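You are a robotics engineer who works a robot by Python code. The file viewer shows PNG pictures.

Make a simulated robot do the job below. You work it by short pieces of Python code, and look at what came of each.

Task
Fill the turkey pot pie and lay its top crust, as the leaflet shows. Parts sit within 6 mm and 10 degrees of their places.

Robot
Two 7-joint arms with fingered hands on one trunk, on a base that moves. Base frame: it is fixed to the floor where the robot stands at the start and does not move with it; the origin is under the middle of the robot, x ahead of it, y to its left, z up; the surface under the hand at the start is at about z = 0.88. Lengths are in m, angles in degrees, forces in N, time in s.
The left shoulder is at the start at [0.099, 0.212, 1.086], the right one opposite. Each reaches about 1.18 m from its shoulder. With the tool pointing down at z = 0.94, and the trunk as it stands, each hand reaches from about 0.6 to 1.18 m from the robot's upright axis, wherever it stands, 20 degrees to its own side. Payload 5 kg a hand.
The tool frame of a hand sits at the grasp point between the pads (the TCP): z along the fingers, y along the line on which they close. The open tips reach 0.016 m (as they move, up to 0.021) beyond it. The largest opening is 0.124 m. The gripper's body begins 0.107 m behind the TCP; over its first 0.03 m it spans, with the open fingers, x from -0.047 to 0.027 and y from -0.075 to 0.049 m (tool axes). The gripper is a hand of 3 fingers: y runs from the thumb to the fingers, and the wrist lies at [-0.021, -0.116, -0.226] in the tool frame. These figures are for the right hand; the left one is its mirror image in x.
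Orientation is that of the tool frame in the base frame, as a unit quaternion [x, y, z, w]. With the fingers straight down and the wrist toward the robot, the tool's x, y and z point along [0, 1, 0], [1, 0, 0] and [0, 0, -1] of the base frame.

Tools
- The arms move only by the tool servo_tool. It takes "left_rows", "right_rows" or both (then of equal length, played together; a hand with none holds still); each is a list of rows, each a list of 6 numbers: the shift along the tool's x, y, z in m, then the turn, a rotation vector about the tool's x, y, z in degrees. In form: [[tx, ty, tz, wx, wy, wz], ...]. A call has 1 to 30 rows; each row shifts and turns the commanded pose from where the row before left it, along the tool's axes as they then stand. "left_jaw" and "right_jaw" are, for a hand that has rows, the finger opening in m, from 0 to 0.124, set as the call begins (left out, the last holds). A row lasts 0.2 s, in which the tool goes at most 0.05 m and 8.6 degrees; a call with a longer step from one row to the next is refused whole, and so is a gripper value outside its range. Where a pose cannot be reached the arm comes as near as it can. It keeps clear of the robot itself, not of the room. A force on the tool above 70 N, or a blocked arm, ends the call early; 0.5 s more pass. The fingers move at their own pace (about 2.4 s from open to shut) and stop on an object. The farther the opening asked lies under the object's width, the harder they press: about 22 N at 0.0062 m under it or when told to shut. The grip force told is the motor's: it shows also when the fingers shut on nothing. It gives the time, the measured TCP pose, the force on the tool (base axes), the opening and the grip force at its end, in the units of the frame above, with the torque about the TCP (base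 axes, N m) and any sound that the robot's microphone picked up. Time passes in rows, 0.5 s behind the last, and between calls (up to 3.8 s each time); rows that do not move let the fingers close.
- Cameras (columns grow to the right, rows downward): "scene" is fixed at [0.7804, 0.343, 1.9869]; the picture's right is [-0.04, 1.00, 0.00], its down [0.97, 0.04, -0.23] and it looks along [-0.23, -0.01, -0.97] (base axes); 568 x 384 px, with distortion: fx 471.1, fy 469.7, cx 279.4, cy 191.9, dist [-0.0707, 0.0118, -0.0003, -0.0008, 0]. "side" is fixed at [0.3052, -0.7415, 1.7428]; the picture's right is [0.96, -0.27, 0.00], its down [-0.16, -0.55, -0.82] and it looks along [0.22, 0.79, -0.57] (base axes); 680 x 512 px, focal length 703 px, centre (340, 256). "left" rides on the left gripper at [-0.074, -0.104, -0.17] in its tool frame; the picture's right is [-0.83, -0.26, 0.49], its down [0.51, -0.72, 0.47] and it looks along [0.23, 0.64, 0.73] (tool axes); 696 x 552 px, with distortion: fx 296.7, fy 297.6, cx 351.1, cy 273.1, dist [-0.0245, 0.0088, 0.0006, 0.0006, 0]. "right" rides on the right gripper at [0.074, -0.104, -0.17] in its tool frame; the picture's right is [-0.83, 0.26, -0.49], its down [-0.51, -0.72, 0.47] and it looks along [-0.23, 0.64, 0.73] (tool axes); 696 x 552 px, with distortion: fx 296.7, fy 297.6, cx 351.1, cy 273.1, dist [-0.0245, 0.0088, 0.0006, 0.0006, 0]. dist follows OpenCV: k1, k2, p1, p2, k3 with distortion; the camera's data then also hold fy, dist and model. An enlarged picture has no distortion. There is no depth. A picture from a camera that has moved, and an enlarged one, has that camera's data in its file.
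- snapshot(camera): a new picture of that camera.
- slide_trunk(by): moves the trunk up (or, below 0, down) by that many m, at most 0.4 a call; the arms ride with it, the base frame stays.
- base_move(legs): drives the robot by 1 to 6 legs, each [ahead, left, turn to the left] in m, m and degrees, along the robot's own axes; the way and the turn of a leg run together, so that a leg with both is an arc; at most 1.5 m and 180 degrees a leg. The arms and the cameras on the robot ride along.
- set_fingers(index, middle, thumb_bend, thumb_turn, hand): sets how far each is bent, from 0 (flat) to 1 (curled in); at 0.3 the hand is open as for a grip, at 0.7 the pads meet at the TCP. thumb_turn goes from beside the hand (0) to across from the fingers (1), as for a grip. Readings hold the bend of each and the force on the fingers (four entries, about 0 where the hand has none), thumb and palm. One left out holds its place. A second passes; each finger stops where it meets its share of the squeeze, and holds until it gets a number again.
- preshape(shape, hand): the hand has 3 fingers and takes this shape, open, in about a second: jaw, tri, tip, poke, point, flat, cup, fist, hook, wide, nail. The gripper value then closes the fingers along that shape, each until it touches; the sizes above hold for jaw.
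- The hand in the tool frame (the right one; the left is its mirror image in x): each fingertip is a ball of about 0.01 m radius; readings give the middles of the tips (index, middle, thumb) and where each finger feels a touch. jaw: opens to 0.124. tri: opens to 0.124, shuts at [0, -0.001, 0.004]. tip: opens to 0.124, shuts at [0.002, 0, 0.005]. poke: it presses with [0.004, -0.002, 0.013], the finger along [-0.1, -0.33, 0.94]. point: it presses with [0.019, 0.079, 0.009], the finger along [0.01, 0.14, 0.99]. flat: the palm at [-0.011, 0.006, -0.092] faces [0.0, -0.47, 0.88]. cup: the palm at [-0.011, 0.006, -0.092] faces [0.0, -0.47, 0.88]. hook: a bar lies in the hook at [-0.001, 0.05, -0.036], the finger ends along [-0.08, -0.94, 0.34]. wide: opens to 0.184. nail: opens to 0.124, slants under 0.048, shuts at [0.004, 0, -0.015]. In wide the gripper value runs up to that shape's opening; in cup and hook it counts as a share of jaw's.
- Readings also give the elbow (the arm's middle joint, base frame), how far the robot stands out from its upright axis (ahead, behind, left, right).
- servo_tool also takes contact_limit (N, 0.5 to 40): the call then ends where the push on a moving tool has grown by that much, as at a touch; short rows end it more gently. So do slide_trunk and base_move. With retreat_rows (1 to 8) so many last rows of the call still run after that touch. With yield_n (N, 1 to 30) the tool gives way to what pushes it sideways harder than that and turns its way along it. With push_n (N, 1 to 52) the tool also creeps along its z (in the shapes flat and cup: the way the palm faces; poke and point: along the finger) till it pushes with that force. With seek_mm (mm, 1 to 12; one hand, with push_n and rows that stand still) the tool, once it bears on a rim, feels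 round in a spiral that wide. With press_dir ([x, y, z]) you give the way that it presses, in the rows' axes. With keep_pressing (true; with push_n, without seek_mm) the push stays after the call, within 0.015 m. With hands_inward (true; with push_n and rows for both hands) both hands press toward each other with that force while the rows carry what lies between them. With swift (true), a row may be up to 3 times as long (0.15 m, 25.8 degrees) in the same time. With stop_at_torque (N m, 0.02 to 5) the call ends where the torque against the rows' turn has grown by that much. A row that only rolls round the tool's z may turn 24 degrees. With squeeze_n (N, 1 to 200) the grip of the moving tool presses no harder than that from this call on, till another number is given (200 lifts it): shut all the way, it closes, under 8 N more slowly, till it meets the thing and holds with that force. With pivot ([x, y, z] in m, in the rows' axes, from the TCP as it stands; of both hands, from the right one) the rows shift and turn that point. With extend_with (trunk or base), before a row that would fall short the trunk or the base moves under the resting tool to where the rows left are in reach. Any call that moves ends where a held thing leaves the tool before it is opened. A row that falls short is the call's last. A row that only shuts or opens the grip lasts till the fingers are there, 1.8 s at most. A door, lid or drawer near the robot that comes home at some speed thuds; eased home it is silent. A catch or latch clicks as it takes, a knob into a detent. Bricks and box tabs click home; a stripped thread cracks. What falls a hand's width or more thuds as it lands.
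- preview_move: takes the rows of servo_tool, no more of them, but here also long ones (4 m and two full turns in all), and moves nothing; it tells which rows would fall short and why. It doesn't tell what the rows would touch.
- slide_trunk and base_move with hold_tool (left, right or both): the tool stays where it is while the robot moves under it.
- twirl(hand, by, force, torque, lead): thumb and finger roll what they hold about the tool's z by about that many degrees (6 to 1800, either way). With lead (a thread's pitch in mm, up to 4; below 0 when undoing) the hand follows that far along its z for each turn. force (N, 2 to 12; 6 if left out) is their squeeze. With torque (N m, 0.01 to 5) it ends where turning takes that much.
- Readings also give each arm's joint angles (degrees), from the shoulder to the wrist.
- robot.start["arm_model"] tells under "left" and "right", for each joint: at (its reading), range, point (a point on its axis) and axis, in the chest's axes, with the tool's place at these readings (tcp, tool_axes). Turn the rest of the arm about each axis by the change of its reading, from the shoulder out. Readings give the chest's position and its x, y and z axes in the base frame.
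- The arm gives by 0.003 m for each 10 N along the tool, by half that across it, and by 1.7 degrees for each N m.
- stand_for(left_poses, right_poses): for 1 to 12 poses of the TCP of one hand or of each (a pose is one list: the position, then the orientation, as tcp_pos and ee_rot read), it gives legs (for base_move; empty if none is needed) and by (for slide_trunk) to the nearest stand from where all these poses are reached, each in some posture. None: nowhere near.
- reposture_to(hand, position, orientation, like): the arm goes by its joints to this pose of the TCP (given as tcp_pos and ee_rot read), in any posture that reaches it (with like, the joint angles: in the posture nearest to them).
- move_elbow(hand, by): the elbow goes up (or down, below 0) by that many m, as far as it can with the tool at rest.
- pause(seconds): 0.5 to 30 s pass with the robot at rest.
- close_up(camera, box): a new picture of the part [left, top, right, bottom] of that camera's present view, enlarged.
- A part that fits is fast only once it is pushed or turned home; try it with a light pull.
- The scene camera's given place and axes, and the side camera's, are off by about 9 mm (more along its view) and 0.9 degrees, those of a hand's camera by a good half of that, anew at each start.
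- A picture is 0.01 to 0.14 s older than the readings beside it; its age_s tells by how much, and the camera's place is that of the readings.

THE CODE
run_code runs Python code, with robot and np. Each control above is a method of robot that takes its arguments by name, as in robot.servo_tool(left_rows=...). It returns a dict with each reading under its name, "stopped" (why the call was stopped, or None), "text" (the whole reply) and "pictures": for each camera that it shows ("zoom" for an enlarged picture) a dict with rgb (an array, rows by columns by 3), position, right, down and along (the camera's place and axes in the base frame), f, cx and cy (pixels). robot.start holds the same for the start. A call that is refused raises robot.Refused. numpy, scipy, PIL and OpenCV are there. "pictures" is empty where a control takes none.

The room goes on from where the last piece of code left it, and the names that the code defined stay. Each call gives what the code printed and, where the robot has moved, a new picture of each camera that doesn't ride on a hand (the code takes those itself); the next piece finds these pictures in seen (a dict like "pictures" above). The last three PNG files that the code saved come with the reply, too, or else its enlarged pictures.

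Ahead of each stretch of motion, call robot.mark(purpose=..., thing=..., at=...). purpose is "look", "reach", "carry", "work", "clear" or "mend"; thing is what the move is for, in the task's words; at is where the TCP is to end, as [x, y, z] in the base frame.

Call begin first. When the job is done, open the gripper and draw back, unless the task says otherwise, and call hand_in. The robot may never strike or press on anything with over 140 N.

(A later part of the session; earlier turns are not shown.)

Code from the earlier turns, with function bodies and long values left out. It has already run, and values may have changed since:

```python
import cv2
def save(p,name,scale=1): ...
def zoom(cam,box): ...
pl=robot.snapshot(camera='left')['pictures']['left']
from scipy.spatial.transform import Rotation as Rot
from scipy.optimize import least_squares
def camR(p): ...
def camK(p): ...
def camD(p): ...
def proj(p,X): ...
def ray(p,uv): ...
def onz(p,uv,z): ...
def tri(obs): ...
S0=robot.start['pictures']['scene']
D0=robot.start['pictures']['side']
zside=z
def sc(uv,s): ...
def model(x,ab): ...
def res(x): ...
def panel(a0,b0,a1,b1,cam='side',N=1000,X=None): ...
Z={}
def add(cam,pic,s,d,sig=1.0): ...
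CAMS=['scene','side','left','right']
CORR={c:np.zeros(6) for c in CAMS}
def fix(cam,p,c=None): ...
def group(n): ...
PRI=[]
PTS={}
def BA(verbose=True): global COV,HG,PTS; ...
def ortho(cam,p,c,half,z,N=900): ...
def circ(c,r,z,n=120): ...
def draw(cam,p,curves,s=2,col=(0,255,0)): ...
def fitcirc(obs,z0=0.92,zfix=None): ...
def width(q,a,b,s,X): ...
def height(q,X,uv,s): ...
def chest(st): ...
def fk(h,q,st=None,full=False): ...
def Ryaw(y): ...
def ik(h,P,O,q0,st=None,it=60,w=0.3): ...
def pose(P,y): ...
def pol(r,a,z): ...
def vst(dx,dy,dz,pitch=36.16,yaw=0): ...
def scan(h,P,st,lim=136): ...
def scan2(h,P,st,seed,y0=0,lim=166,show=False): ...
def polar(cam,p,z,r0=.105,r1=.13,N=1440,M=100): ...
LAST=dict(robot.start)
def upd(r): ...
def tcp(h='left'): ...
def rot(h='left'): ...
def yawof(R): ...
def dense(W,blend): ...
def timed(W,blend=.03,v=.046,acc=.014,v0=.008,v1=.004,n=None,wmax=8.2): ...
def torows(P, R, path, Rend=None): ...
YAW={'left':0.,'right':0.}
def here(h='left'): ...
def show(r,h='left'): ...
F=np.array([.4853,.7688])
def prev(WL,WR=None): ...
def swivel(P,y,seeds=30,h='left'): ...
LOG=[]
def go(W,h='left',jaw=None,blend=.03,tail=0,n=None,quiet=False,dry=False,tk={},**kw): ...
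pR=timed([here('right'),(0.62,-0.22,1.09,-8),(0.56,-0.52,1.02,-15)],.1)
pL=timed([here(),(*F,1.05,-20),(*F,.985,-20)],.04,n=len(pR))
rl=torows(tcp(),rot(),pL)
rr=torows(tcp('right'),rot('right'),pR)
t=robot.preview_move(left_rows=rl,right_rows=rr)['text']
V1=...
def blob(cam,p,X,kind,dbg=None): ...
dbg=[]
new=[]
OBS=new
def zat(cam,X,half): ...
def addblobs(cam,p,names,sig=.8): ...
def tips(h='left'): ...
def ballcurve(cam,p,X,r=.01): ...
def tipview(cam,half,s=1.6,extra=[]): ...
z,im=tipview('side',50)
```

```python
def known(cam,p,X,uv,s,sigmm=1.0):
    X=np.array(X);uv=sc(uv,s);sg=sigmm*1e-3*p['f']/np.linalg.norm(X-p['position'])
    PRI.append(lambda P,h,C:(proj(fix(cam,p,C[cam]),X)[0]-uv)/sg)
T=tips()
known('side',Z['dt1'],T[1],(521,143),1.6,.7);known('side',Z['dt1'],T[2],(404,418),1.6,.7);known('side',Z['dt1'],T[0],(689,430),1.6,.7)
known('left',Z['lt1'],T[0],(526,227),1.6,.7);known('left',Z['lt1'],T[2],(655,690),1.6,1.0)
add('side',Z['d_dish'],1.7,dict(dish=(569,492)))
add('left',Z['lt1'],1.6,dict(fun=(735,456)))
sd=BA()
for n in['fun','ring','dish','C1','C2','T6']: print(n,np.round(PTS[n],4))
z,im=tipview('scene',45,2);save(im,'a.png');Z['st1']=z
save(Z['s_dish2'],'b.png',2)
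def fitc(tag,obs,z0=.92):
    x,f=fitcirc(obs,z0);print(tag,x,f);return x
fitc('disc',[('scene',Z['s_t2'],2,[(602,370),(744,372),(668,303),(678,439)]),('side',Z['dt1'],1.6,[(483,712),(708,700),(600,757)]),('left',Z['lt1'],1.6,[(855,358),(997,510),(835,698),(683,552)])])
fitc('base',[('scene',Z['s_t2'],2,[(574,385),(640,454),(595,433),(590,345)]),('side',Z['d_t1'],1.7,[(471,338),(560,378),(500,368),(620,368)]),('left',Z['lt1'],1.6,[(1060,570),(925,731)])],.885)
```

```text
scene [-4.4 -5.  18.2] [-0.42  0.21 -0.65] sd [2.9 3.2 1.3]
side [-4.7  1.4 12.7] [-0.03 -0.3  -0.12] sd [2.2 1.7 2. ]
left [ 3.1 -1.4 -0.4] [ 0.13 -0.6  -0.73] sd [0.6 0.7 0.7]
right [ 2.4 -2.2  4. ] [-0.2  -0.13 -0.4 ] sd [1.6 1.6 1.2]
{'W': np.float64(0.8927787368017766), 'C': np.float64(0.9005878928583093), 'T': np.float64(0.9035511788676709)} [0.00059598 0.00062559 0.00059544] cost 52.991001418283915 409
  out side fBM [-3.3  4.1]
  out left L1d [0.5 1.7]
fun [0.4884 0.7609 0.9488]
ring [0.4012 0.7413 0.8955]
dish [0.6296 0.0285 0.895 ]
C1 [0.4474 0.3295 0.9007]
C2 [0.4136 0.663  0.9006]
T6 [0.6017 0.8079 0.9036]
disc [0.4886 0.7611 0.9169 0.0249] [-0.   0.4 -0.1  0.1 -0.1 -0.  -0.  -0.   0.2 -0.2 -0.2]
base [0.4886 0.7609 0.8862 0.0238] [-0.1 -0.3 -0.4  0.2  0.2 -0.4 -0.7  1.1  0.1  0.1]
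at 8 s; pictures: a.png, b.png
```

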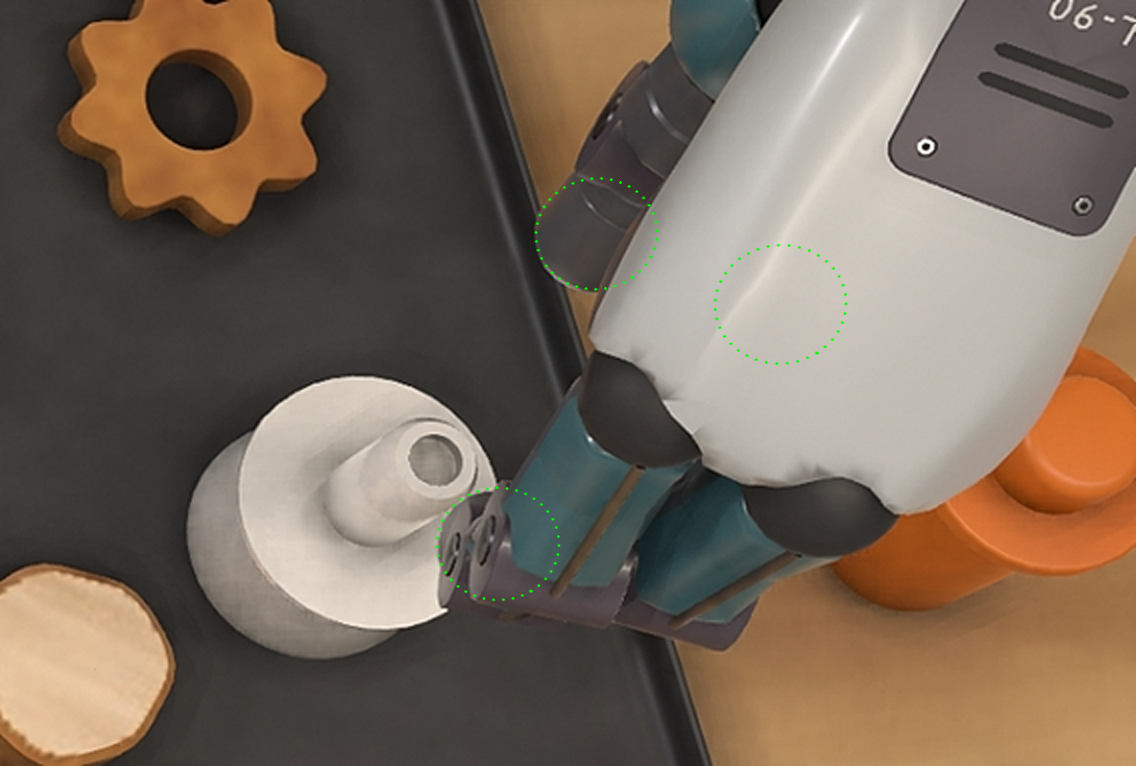

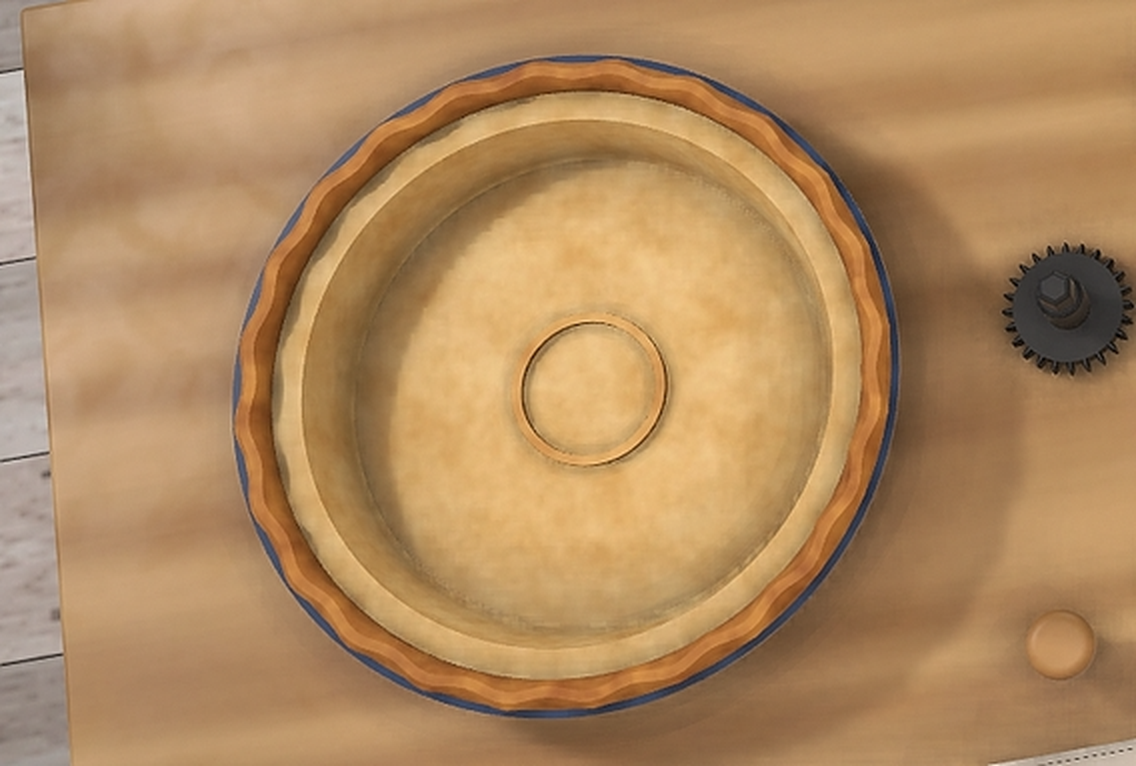

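```python
def at(P,z,y,off=(-.001,-.0006)):
    return np.r_[np.array(P[:2])-(Ryaw(y)@np.r_[off,0])[:2],z,y]
def grip(w,n=1,h='left',**kw):
    r=upd(robot.servo_tool(**{h+'_rows':[[0.]*6]*n,h+'_jaw':w},**kw));show(r,h);print('  tips',r[h+'_fingertips'],r[h+'_finger forces']);return r
F=np.array([.4885,.761])
w=at(F,.9405,-20);print(w)
go([(*w[:2],.968,-20),w],blend=.01,jaw=.034)
grip(0.0,squeeze_n=12)
z,im=tipview('left',90);save(im,'a.png');Z['lt2']=z
z,im=tipview('side',50);save(im,'b.png');Z['dt2']=z
print(LAST['text'])
```

```text
[  0.48940584   0.76173448   0.9405     -20.        ]
t 9.6 stop None tcp [0.4892, 0.7619, 0.9378] yaw -20.36 tilt [ 0.2  -0.28] F [0.3, 0.4, 0.0] w 0.034 g 0.0 q [  5.  56.  43.  90.  82. -80. -42.] elb [0.01 0.63 1.04]
t 11.5 stop None tcp [0.4892, 0.7619, 0.9379] yaw -20.36 tilt [ 0.36 -0.31] F [0.0, 0.3, -0.5] w 0.0149 g 12.1 q [  5.  56.  43.  90.  82. -80. -42.] elb [0.01 0.63 1.04]
  tips [[-0.0025, 0.0161, 0.005], [0.0135, -0.0042, -0.0648], [-0.0006, -0.0169, 0.0031]] [10.6, 0.0, 0.0, 0.1, 10.6, 0.0]
time: 11.5
left_tcp_pos: [0.4892, 0.7619, 0.9379]
left_ee_rot: [0.821, 0.571, 0.001, 0.004]
left_wrist_force: [0.0, 0.3, -0.5]
left_mean force: [0.03, 0.09, 0.13]
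left_ft_torque: [0.0, -0.02, -0.01]
left_grip_width: 0.0149
left_gripper_force: 12.1
left_shape: tip
left_bend: [0.65, 0.97, 0.66, 1.0]
left_finger forces: [10.6, 0.0, 0.0, 0.1, 10.6, 0.0]
left_fingertips: [[-0.0025, 0.0161, 0.005], [0.0135, -0.0042, -0.0648], [-0.0006, -0.0169, 0.0031]]
left_touch: [[-0.0015, 0.0087, 0.0049], -, [0.0003, -0.0085, 0.0038]]
left_joint angles: [5.1, 56.4, 43.0, 89.5, 81.6, -80.5, -42.0]
left_elbow: [0.011, 0.6254, 1.0432]
right_tcp_pos: [0.5598, -0.5193, 1.0167]
right_ee_rot: [0.793, 0.61, 0.002, -0.001]
right_wrist_force: [-0.5, 0.2, 0.0]
right_mean force: [-0.15, -0.02, -0.03]
right_ft_torque: [0.0, -0.01, -0.01]
right_grip_width: 0.1236
right_gripper_force: 0.0
right_shape: jaw
right_bend: [0.3, 0.3, 0.3, 0.97]
right_finger forces: [0.0, 0.0, 0.1, 0.0, 0.0, 0.1]
right_fingertips: [[0.0093, 0.0716, 0.0044], [-0.0163, 0.0719, 0.0052], [-0.0004, -0.0719, 0.0019]]
right_joint angles: [98.6, 96.8, -82.6, 125.4, 58.3, -58.4, 53.8]
right_elbow: [0.0393, -0.6933, 1.2968]
left joints allow a turn about the tool's z of: [140.0, -120.0]
trunk travel left (down, up): [-0.475, 0.088]
robot x, y, heading: [0.0018, -0.0027, 0.1]
stands out: [0.651, 0.26, 0.886, 0.77]
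chest position: [0.0406, 0.0005, 1.2926]
chest axes: [[0.921, 0.0, -0.3895], [0.0, 1.0, 0.0], [0.3895, 0.0, 0.921]]
at 12 s; pictures: scene, side, a.png, b.png
```

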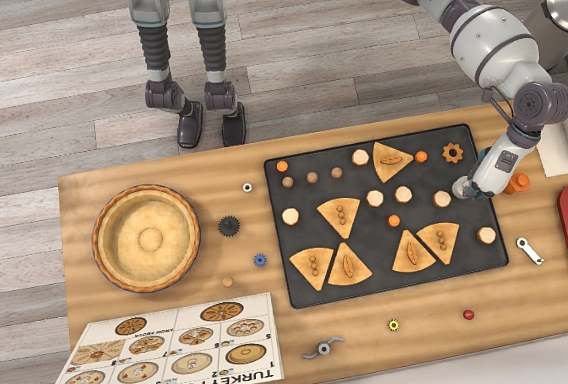

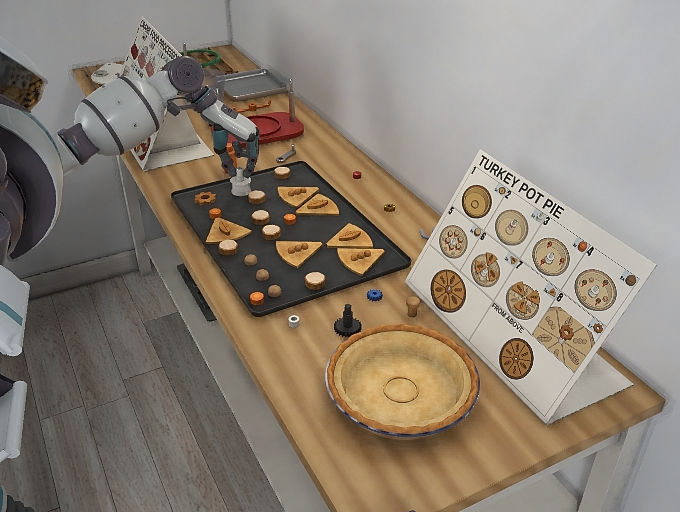

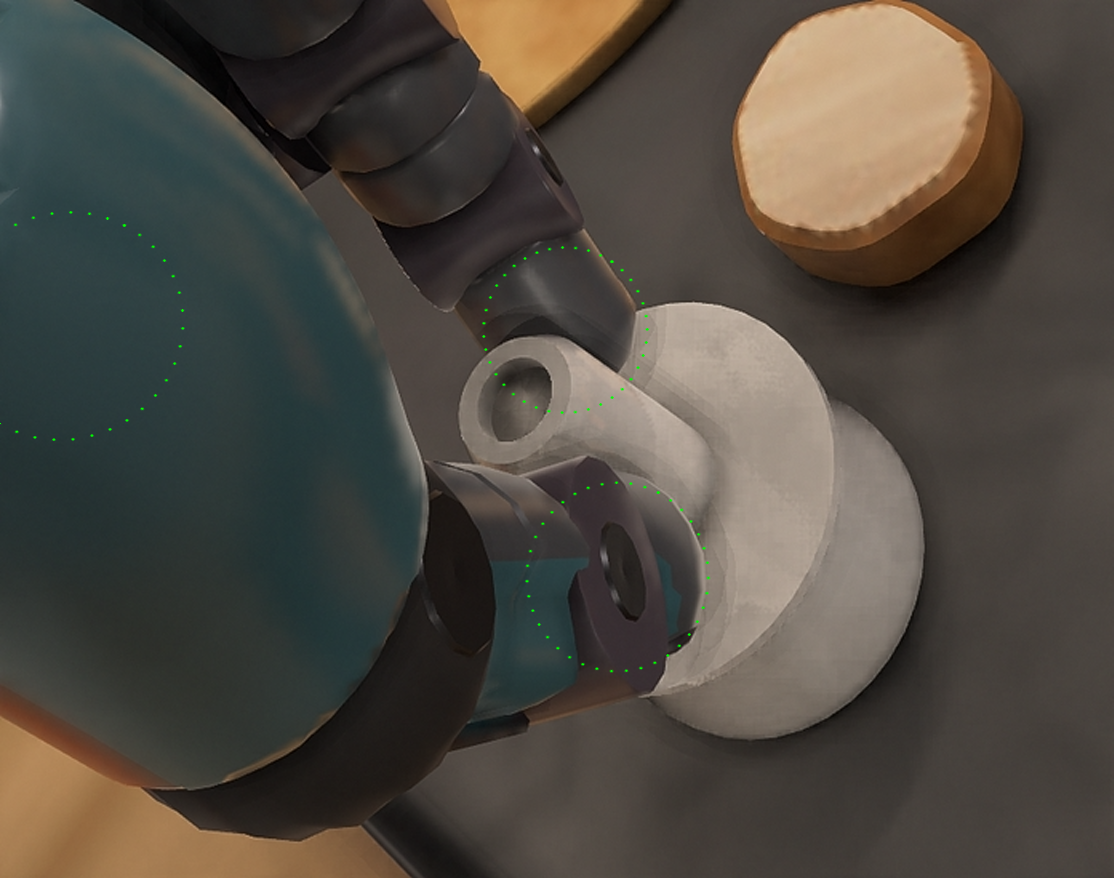

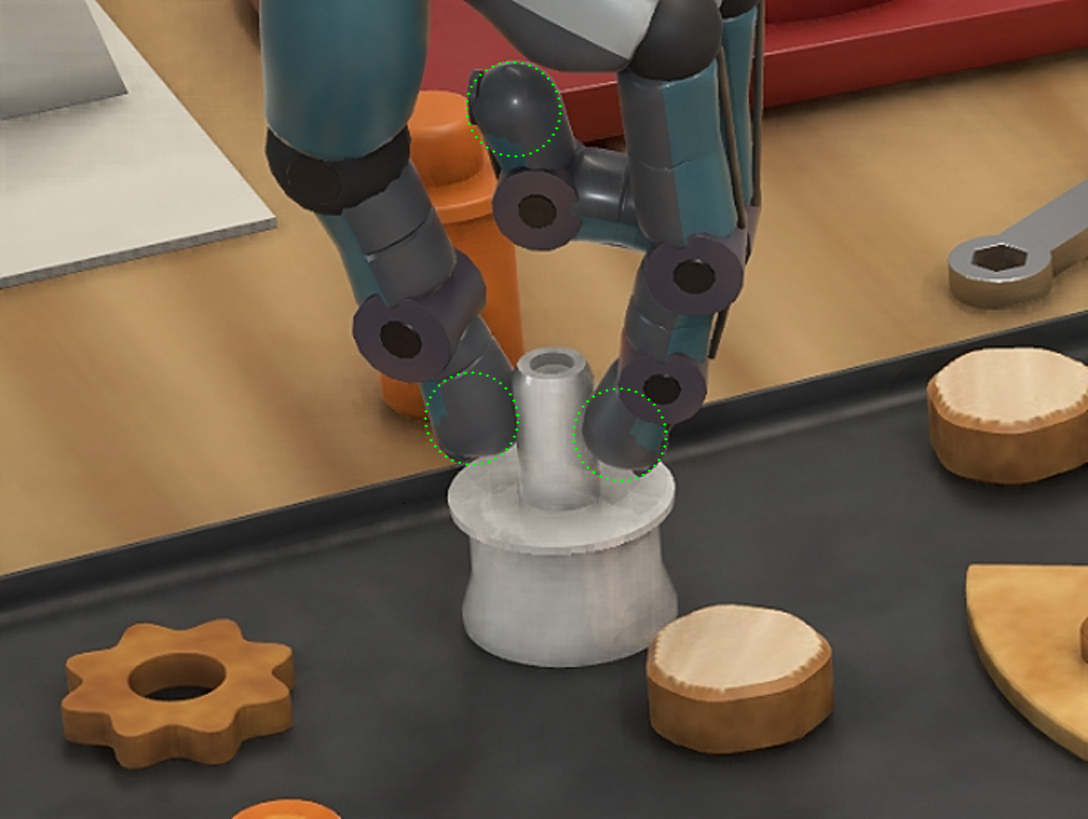

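```python
s=robot.snapshot(camera='left');print(s.keys(),s['text'])
def mount(p,st):
    R=Rot.from_quat(st['left_ee_rot']).as_matrix();return R.T@(p['position']-np.array(st['left_tcp_pos'])),camR(p)@R
for p,st in[(pl,robot.start),(V1,dict(left_ee_rot=Rot.from_matrix(Rot.from_rotvec(np.radians([-.12*-1,-.23*-1,0])).as_matrix()@Ryaw(-19.7)).as_quat(),left_tcp_pos=[0.485,0.7681,0.9868])),(Z['lt2'],LAST),(s['pictures']['left'],LAST)]:
    m=mount(p,st);print(np.round(m[0],4),np.round(m[1].ravel(),3))
print(V1['position'],Z['lt1']['position'],Z['lt2']['position'],s['pictures']['left']['position'])
```

```text
dict_keys(['stopped', 'text', 'taken', 'pictures']) taken
[-0.073  -0.1038 -0.1714] [-0.83  -0.262  0.492  0.507 -0.723  0.47   0.233  0.639  0.733]
[-0.0742 -0.1062 -0.1707] [-0.83  -0.261  0.493  0.508 -0.719  0.474  0.231  0.644  0.73 ]
[-0.0735 -0.1037 -0.1706] [-0.831 -0.261  0.492  0.505 -0.724  0.47   0.234  0.639  0.733]
[-0.0735 -0.1037 -0.1706] [-0.831 -0.261  0.492  0.505 -0.724  0.47   0.234  0.639  0.733]
[0.3607 0.7337 1.1579] [0.3607 0.7337 1.1579] [0.3653 0.73   1.1079] [0.3653 0.73   1.1079]
at 12 s; pictures: none, as the robot has not moved
```

```python
CMD={'P':np.array([0.4894,0.7621,0.9385]),'R':rot()}
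RES=[]
def go(W,jaw=None,blend=.03,tail=0,n=None,quiet=False,dry=False,tk={},learn=.15,check=True,**kw):
    y0=yawof(CMD['R']);y0+=360*round((YAW['left']-y0)/360)
    path=timed([np.r_[CMD['P'],y0]]+list(W),blend,n=n,**tk)
    rows=torows(CMD['P'],CMD['R'],path)+[[0.]*6]*tail
    assert len(rows)<=30,len(rows)
    if dry or check:
        t=robot.preview_move(left_rows=rows)['text']
        if dry or 'every row' not in t:
            print(len(rows),[l for l in t.split('\n') if 'fingertips at' not in l])
            if dry: return
            raise RuntimeError('out of reach')
    a={'left_rows':rows}
    if jaw is not None: a['left_jaw']=jaw
    r=upd(robot.servo_tool(**a,**kw));YAW['left']=path[-1][3]
    if r['stopped']:
        CMD['P']=tcp();CMD['R']=rot()
    else:
        CMD['P']=path[-1][:3].copy();CMD['R']=Ryaw(path[-1][3])
        e=tcp()-CMD['P'];er=Rot.from_matrix(rot()@CMD['R'].T).as_rotvec();RES.append(np.r_[e*1000,np.degrees(er)])
        if not quiet: print('err',np.round(RES[-1],2),'rows',len(rows))
        CMD['P']+=learn*e;CMD['R']=Rot.from_rotvec(learn*er).as_matrix()@CMD['R']
    if not quiet: show(r)
    return r
GF=dict(P=tcp(),R=rot())
DC=PTS['dish'][:2].copy()
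robot.mark(purpose='carry',thing='pie funnel',at=[.63,.029,.942])
w=at(DC,.985,-70)
go([(*CMD['P'][:2],1.02,-20),(*w[:2],1.03,-70),w],blend=.04)
V2=robot.snapshot(camera='left')['pictures']['left'];save(V2,'a.png',1.6)
z,im=tipview('side',85);save(im,'b.png');Z['dt3']=z
```

```text
err [ 2.45 -1.51 -1.9  -0.17  0.32  0.04] rows 22
t 16.4 stop None tcp [0.6332, 0.0268, 0.9831] yaw -69.96 tilt [-0.32 -0.17] F [0.0, -0.2, -0.6] w 0.0154 g 12.2 q [ 66.  32. -40. 114.  68. -84. -12.] elb [0.37 0.45 1.  ]
at 16 s; pictures: scene, side, a.png, b.png
```

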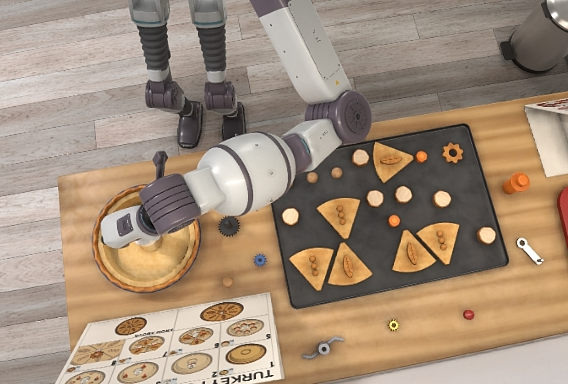

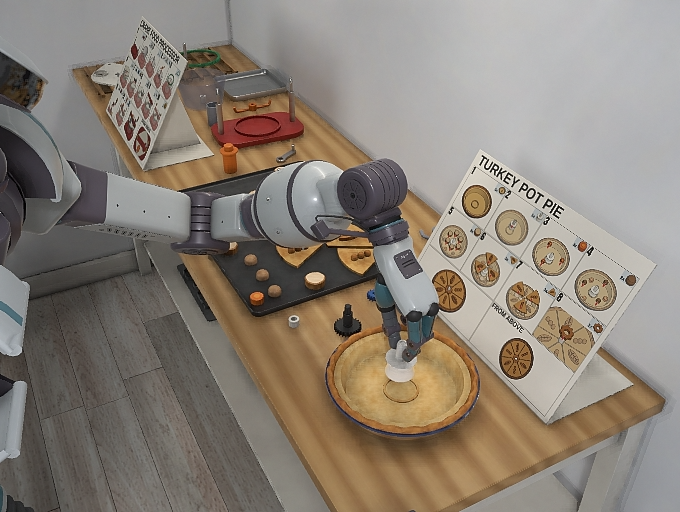

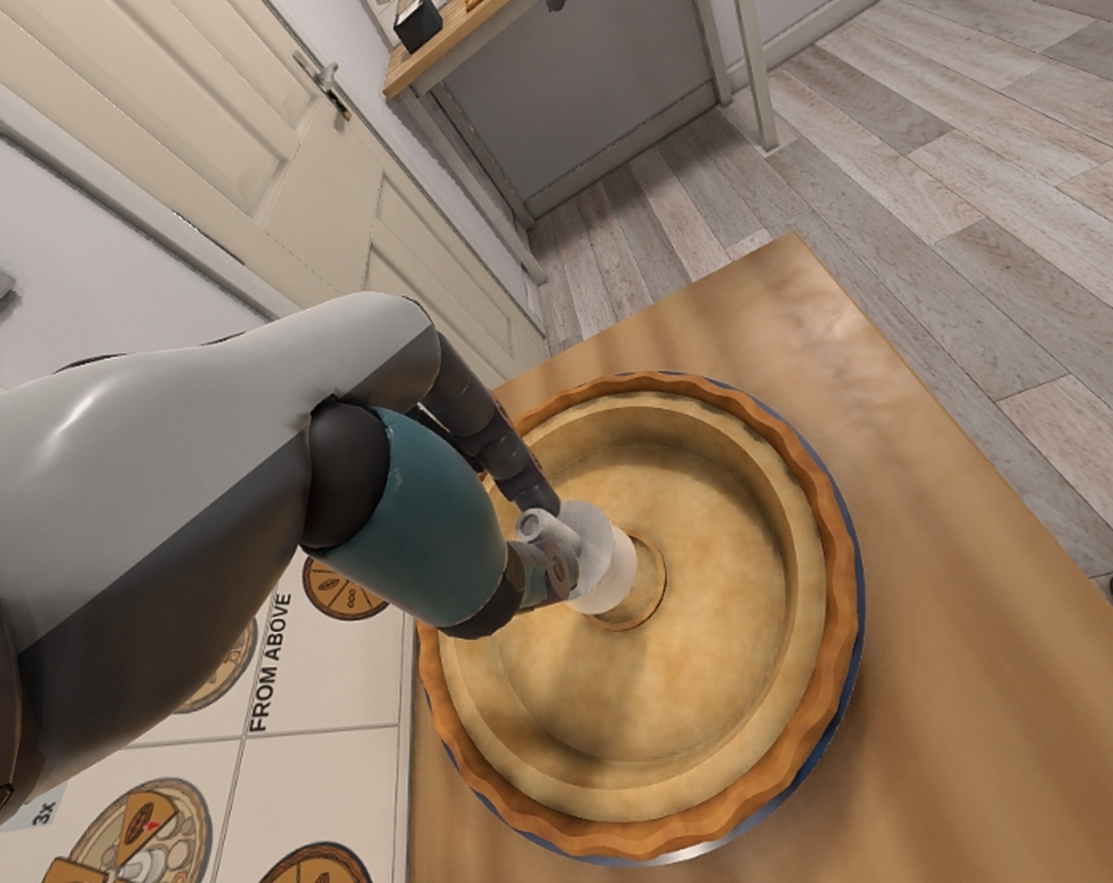

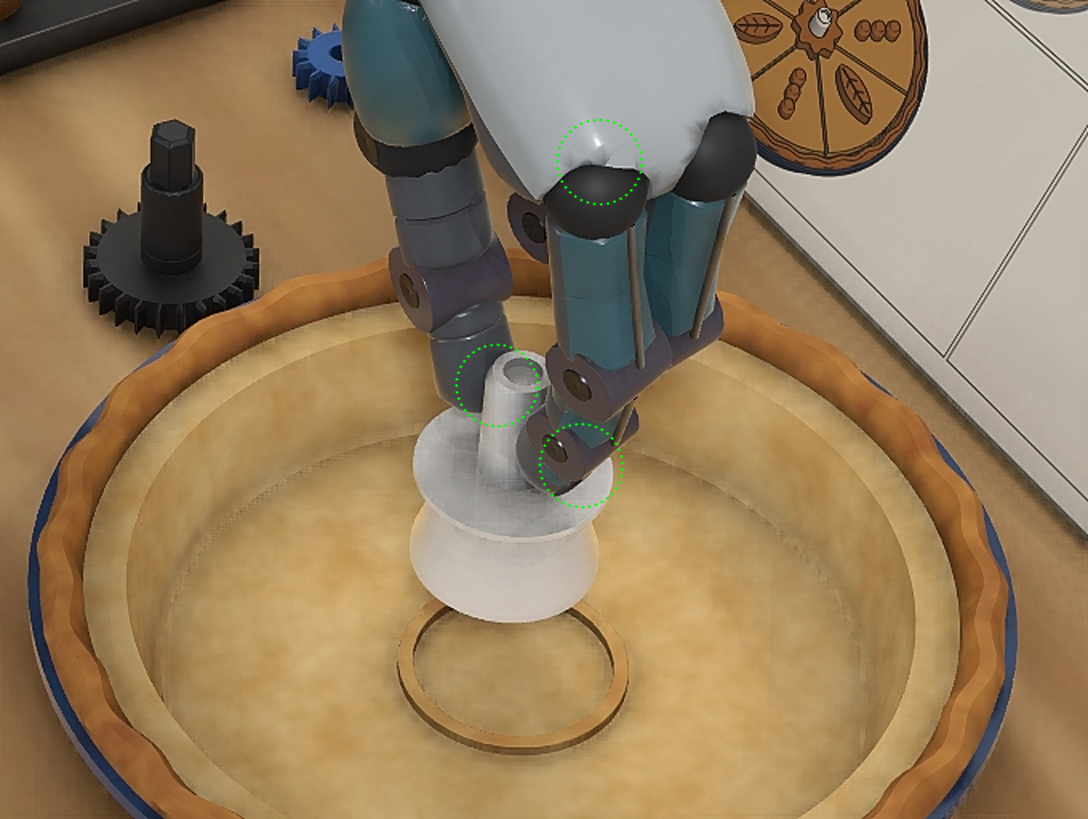

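```python
Z['l2a']=zoom('left',[250,220,560,550]);save(Z['l2a'],'a.png',1.8)
z,im=tipview('left',80);save(z,'b.png',1.6);Z['lt3']=z
Z['dt3b']=zat('side',tcp()-[0,0,.025],50);save(Z['dt3b'],'c.png',1.6)
```

```text
at 16 s; pictures: a.png, b.png, c.png
```

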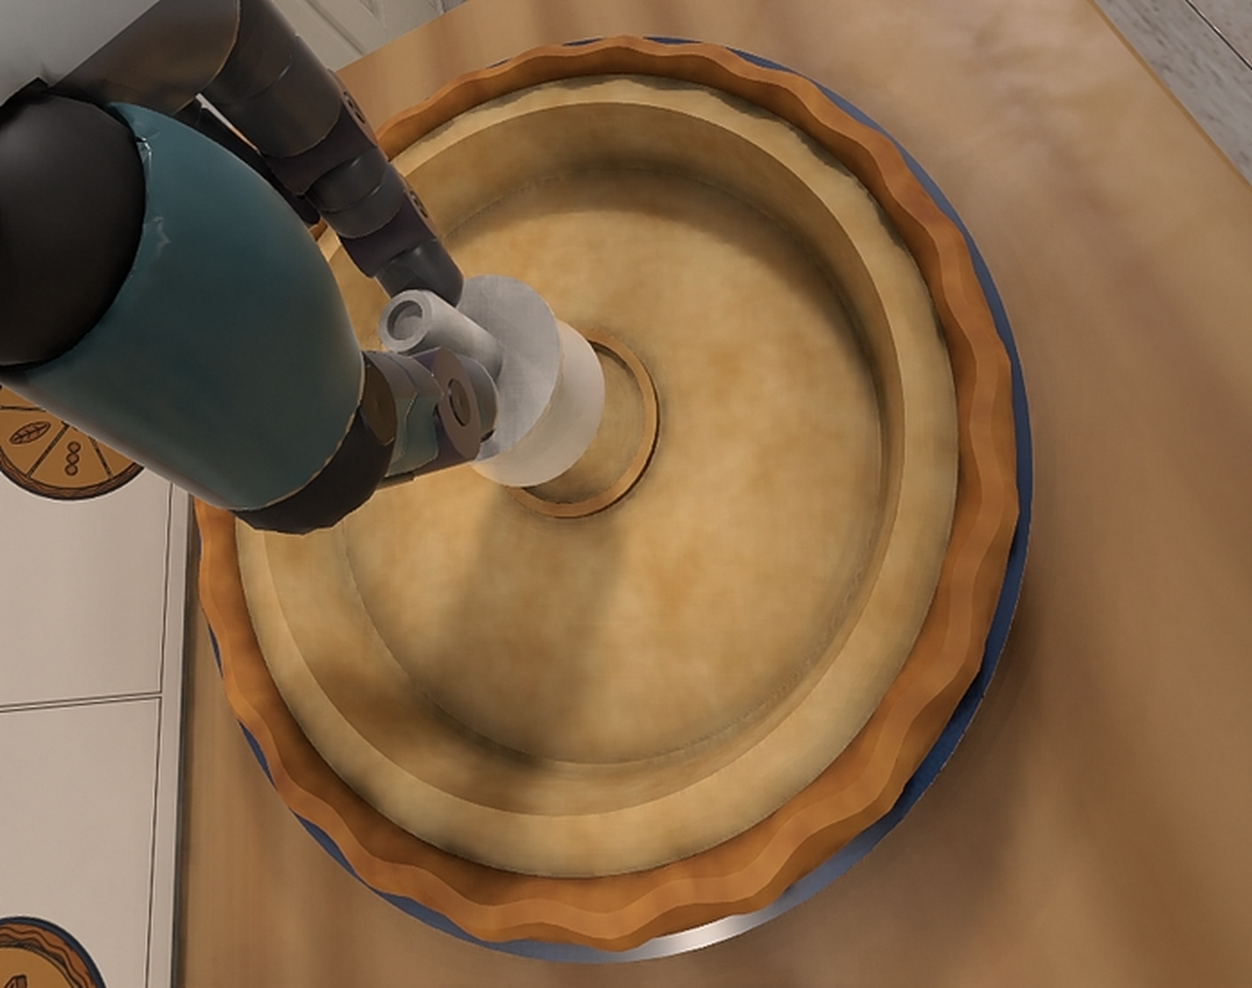

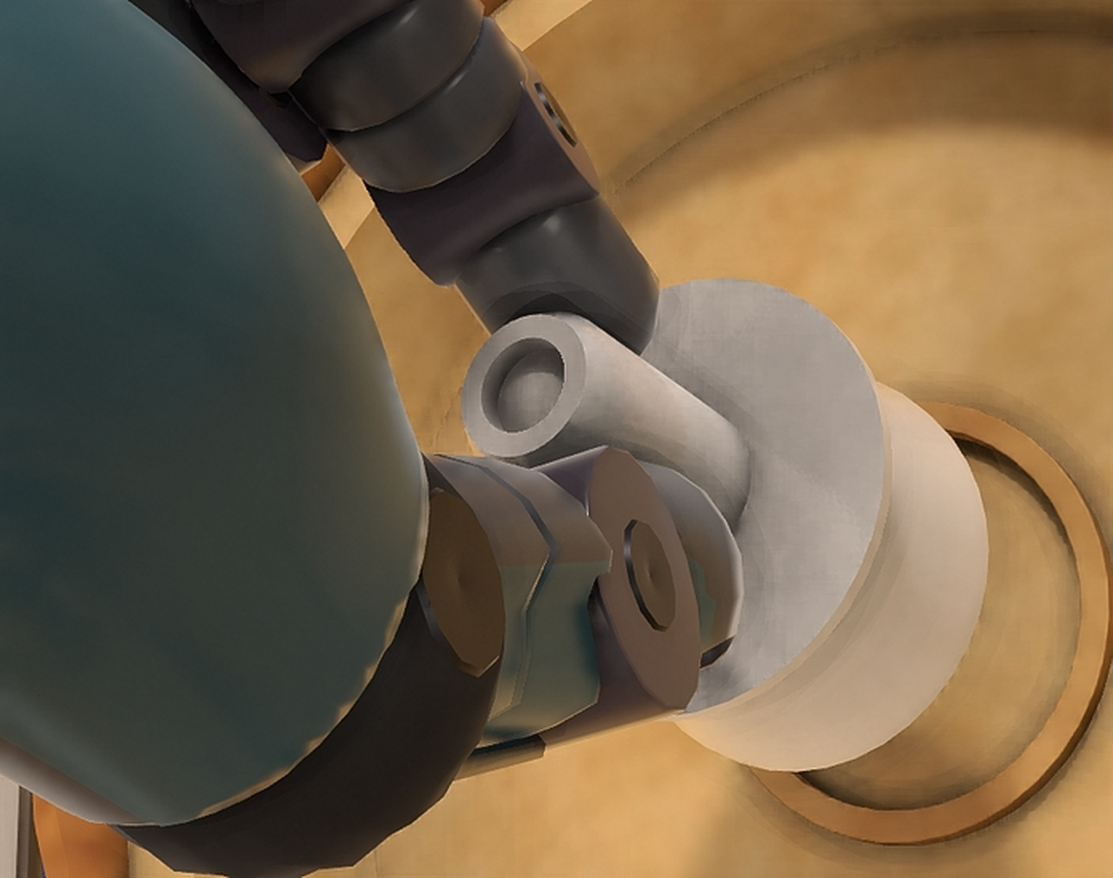

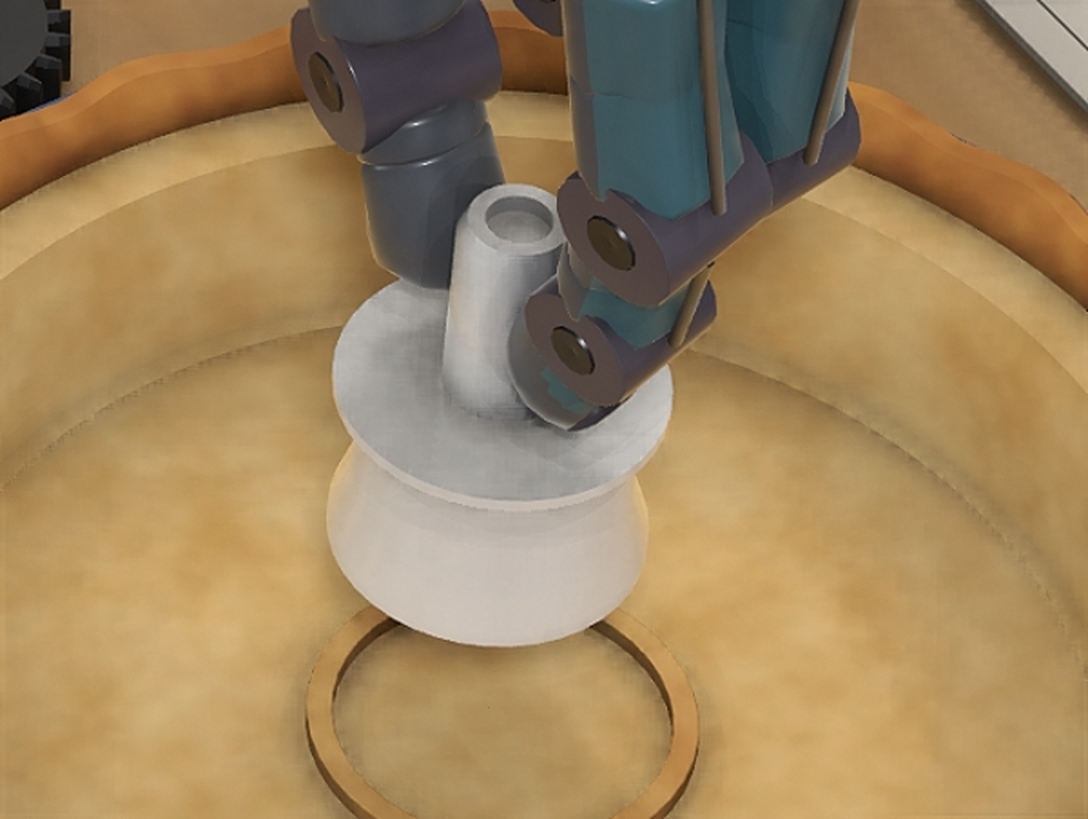

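```python
EX={'li_r':.099,'li_z':.925,'lo_r':.110,'si_r':.0254,'fl_r':.091,'fl_z':.892,'ou_r':.124,'ou_z':.928}
CIR=[]
def cadd(cam,p,s,d,sig=1.2):
    for k,uv in d.items(): CIR.append((cam,p,k,sc(uv,s),sig))
cadd('left',Z['l2a'],1.8,dict(lo=[(958,450),(590,877),(240,570),(812,783),(340,778),(912,630)],li=[(904,420),(610,102),(565,815),(266,560),(838,647),(800,172)],fl=[(590,763),(880,420),(610,168),(347,560)],ou=[(1032,470),(600,963)]))
cadd('scene',Z['s_dish2'],2,dict(lo=[(575,91),(861,375),(272,420),(560,680)],li=[(575,120),(831,375),(302,410),(560,648)],si=[(590,322),(656,388),(523,390),(588,454)],ou=[(580,55),(900,375),(233,410),(555,718)]))
cadd('side',Z['d_dish'],1.7,dict(lo=[(560,112),(126,410),(1031,460),(230,216),(900,217)],li=[(560,139),(170,415),(986,450)],fl=[(560,250),(207,480),(930,480)],si=[(466,487),(672,497),(570,416),(570,567)],ou=[(68,410),(1089,450)]))
cadd('left',Z['lt3'],1.6,dict(si=[(1081,600),(905,809),(1040,490),(1020,750)]),2)
cadd('side',Z['dt3b'],1.6,dict(si=[(333,712),(672,725)]),2)
cadd('right',Z['r_1'],1.6,dict(lo=[(550,570),(780,328),(780,815)],si=[(736,552),(834,552),(785,499),(785,604)],ou=[(510,580),(750,858)]))
add('left',Z['l2a'],1.8,dict(fBM=(160,694),fA=(66,422)),2)
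add('side',Z['dt3'],1.6,dict(hex=(173,131),fBM=(946,357)),1.5)
OBS=[o for o in OBS if not(o[0]=='side' and o[2]=='fBM' and o[1] is zside)]
add('left',V2,1.6,dict(fMM=(243,738)),.8)
T=tips()
known('side',Z['dt3b'],T[2],(434,221),1.6,1.);known('side',Z['dt3b'],T[0],(571,362),1.6,1.)
VIEW={}
def vkey(cam,p): return (cam,)+tuple(np.round(p['position'],4))
def fix(cam,p,c=None,v=None):
    c=CORR[cam] if c is None else c
    v=VIEW.get(vkey(cam,p),np.zeros(6)) if v is None else v
    c=c+v
    R=camR(p); U,_,Vt=np.linalg.svd(R);R=U@Vt
    q=dict(p);q['position']=np.array(p['position'])+R.T@c[:3]
    q['right'],q['down'],q['along']=Rot.from_rotvec(c[3:]).as_matrix()@R;return q
def BA(verbose=True):
    global PTS,HG
    names=sorted({o[2] for o in OBS})
    cnt={n:len({vkey(o[0],o[1]) for o in OBS if o[2]==n}) for n in names}
    names=[n for n in names if cnt[n]>1 or group(n)]
    ob=[o for o in OBS if o[2] in names];X0=[]
    for n in names:
        oo=[(fix(o[0],o[1]),o[3]) for o in ob if o[2]==n]
        X0.append(PTS[n] if n in PTS else (tri(oo)[0] if cnt[n]>1 else onz(oo[0][0],oo[0][1],0.895)[0]))
    G=['W','C','T'];idx={n:i for i,n in enumerate(names)};pics={};ek=list(EX)
    for o in ob: pics.setdefault(id(o[1]),[]).append(o)
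    vk=sorted({vkey(o[0],o[1]) for o in ob+CIR if o[0] in('left','right')});a=27+len(ek);b=a+6*len(vk)
    def cres(o,q,E,D):
        z={'lo':E['li_z'],'si':D[2]}.get(o[2]) or E[o[2]+'_z'];Y=onz(q,o[3],z)
        return (np.linalg.norm(Y[:,:2]-D[:2],axis=1)-E[o[2]+'_r'])*q['f']/np.linalg.norm(Y-q['position'],axis=1)/o[4]*.8
    def res(x):
        C={c:x[6*i:6*i+6] for i,c in enumerate(CAMS)};h=dict(zip(G,x[24:27]));E=dict(zip(ek,x[27:a]));V=dict(zip(vk,x[a:b].reshape(-1,6)));X=x[b:].reshape(-1,3);r=[];cache={}
        def Q(o):
            if id(o[1]) not in cache: cache[id(o[1])]=fix(o[0],o[1],C[o[0]],V.get(vkey(o[0],o[1]),np.zeros(6)))
            return cache[id(o[1])]
        for oo in pics.values():
            r.append(((proj(Q(oo[0]),X[[idx[o[2]] for o in oo]])-np.array([o[3] for o in oo]))/np.array([o[4] for o in oo])[:,None]).ravel())
        for o in CIR: r.append(cres(o,Q(o),E,X[idx['dish']]))
        for c in CAMS:
            k=1 if c in('scene','side') else .55
            r.append(C[c]/(k*np.array([.005,.005,.010,.009,.009,.009])))
        for v in V.values(): r.append(v/np.array([.0004]*3+[.001]*3))
        r.append(np.array([(X[idx[n],2]-h[group(n)])/0.0003 for n in names if group(n)]))
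        P=dict(zip(names,X))
        for f in PRI: r.append(np.atleast_1d(f(P,h,C)))
        return np.concatenate(r)
    x0=np.r_[np.concatenate([CORR[c] for c in CAMS]),[HG[g] for g in G],list(EX.values()),np.concatenate([VIEW.get(k,np.zeros(6)) for k in vk]),np.array(X0).ravel()]
    s=least_squares(res,x0,x_scale=0.001,loss='soft_l1',f_scale=2.0,max_nfev=25)
    for i,c in enumerate(CAMS): CORR[c]=s.x[6*i:6*i+6].copy()
    HG=dict(zip(G,s.x[24:27]));EX.update(zip(ek,s.x[27:a]));VIEW.update(zip(vk,s.x[a:b].reshape(-1,6)));PTS=dict(zip(names,s.x[b:].reshape(-1,3)))
    if verbose:
        for c in CAMS: print(c,np.round(CORR[c][:3]*1000,1),np.round(np.degrees(CORR[c][3:]),2))
        for k in vk: print(' view',k[0],np.round(VIEW[k][:3]*1000,1),np.round(np.degrees(VIEW[k][3:]),2))
        print({k:round(v,4) for k,v in {**HG,**EX}.items()},'cost',s.cost,len(s.fun))
        for o in ob:
            e=proj(fix(o[0],o[1]),PTS[o[2]])[0]-o[3]
            if np.abs(e).max()>2*o[4]: print('  out',o[0],o[2],np.round(e,1))
        for o in CIR:
            e=cres(o,fix(o[0],o[1]),EX,PTS['dish'])
            if np.abs(e).max()>2: print('  cir',o[0],o[2],np.round(e,1))
        print('known',[np.round(f(PTS,HG,CORR),1).tolist() for f in PRI])
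BA()
for n in['fun','ring','dish','C1','C2','T6']: print(n,np.round(PTS[n],4))
```

```text
scene [-4.1 -4.3  9.3] [-0.35  0.35 -0.45]
side [2.9 2.3 0.7] [-0.01 -0.12  0.01]
left [ 2.9 -1.6 -1.7] [ 0.21 -0.57 -0.53]
right [ 6.4 -3.5  3.7] [-0.26 -0.25 -0.16]
 view left [ 0.2 -0.4 -0.3] [-0.08 -0.04  0.04]
 view left [-0.1  0.3  0.3] [ 0.09  0.03 -0.04]
 view left [-0.1  0.1 -0.1] [ 0.01  0.   -0.02]
 view right [ 0.1 -0.1  0. ] [-0.01 -0.01 -0.01]
{'W': np.float64(0.8911), 'C': np.float64(0.899), 'T': np.float64(0.902), 'li_r': np.float64(0.0999), 'li_z': np.float64(0.9232), 'lo_r': np.float64(0.1108), 'si_r': np.float64(0.0258), 'fl_r': np.float64(0.0911), 'fl_z': np.float64(0.8917), 'ou_r': np.float64(0.1251), 'ou_z': np.float64(0.9243)} cost 66.90057688064438 511
  out left fA [ 5. -5.]
  cir side lo [-0.3  0.1  0.4 -2.   3.2]
known [[0.4, -0.9], [0.9, -0.2], [-1.0, 0.6], [0.9, -0.6], [0.2, -1.6], [0.5, 0.5], [1.0, -0.4]]
fun [0.4886 0.7621 0.9477]
ring [0.4007 0.742  0.8938]
dish [0.634  0.0234 0.8944]
C1 [0.4489 0.327  0.8991]
C2 [0.4135 0.6631 0.899 ]
T6 [0.6026 0.8099 0.902 ]
at 16 s; pictures: none, as the robot has not moved
```

```python
DC=PTS['dish'][:2].copy()
def onplane(q,uv,P,n):
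    d=ray(q,uv);return q['position']+d*(((P-q['position'])@n)/(d@n))[:,None]
def funfit(obs,x0):
    def res(x):
        n=np.r_[x[3:5],1];n/=np.linalg.norm(n);r=[]
        for cam,p,s,d in obs:
            q=fix(cam,p)
            for k,uv in d.items():
                h,R={'top':(.0615,0),'disc':(.0300,.0251),'base':(0,.0239)}[k];C=x[:3]+n*h;Y=onplane(q,sc(uv,s),C,n)
                r.append((Y-C).ravel() if R==0 else np.linalg.norm(Y-C,axis=1)-R)
        return np.concatenate(r)*1000
    s=least_squares(res,x0);print(np.round(s.x[:3],4),np.round(np.degrees(s.x[3:]),1),np.round(s.fun,1));return s.x
ff=funfit([('left',Z['lt3'],1.6,dict(top=[(524,385)],disc=[(720,279),(884,450),(800,660),(830,322)],base=[(988,545),(800,771),(925,712),(930,417)])),('side',Z['dt3b'],1.6,dict(top=[(518,219)],disc=[(333,370),(673,405),(520,500),(400,470)],base=[(327,520),(648,535),(490,646),(380,607),(600,612)]))],np.r_[tcp()-[0,0,.05],0,0])
n=np.r_[ff[3:],1];n/=np.linalg.norm(n)
print('in tool',rot().T@(ff[:3]-tcp()),np.degrees(rot().T@n))
```

```text
[0.6306 0.0274 0.931 ] [ 1.3 -1.2] [-0.2 -0.7 -0.  -0.   0.   0.2 -0.   0.4  0.1  0.6 -0.   0.2  0.5  0.
 -0.4  0.3 -0.3 -0.1 -0.3  0.4  0.8  0.1 -0.4]
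in tool [-0.00188164 -0.00147332  0.05208518] [  0.43777483   1.58752076 -57.2721091 ]
at 16 s; pictures: none, as the robot has not moved
```

```python
FB=rot().T@(ff[:3]-tcp())
r=upd(robot.move_elbow(hand='left',by=0.12));show(r);print(np.round((tcp()-CMD['P'])*1000,1))
def place_pose(P,y,off): return np.r_[np.array(P)-Ryaw(y)@off,y]
w=place_pose(np.r_[DC,.8985],-70,FB);print(w)
go([(*w[:2],w[2]+.015,-70),w],blend=.01)
print('foot',tcp()+rot()@FB)
Z['lt4']=zat('left',tcp()+rot()@FB*.6,80);save(Z['lt4'],'a.png',1.4)
Z['dt4']=zat('side',tcp()+rot()@FB*.6,50);save(Z['dt4'],'b.png',1.4)
```

```text
t 17.9 stop None tcp [0.6335, 0.0267, 0.9834] yaw -69.85 tilt [-0.25  0.07] F [0.2, 0.0, -0.2] w 0.0154 g 10.7 q [ 82.  42. -61. 114.  76. -68.  -7.] elb [0.39 0.51 1.11]
[ 2.4 -1.4 -1.3]
[ 6.36254643e-01  2.26151405e-02  9.50585175e-01 -7.00000000e+01]
err [ 1.35 -0.42 -1.29 -0.04  0.23  0.15] rows 3
t 18.9 stop None tcp [0.6376, 0.0222, 0.9493] yaw -69.85 tilt [-0.23 -0.04] F [-0.4, 0.0, -0.3] w 0.0154 g 12.0 q [ 80.  42. -62. 112.  74. -66.  -8.] elb [0.38 0.51 1.09]
foot [0.63512099 0.02289858 0.89722368]
at 19 s; pictures: scene, side, a.png, b.png
```

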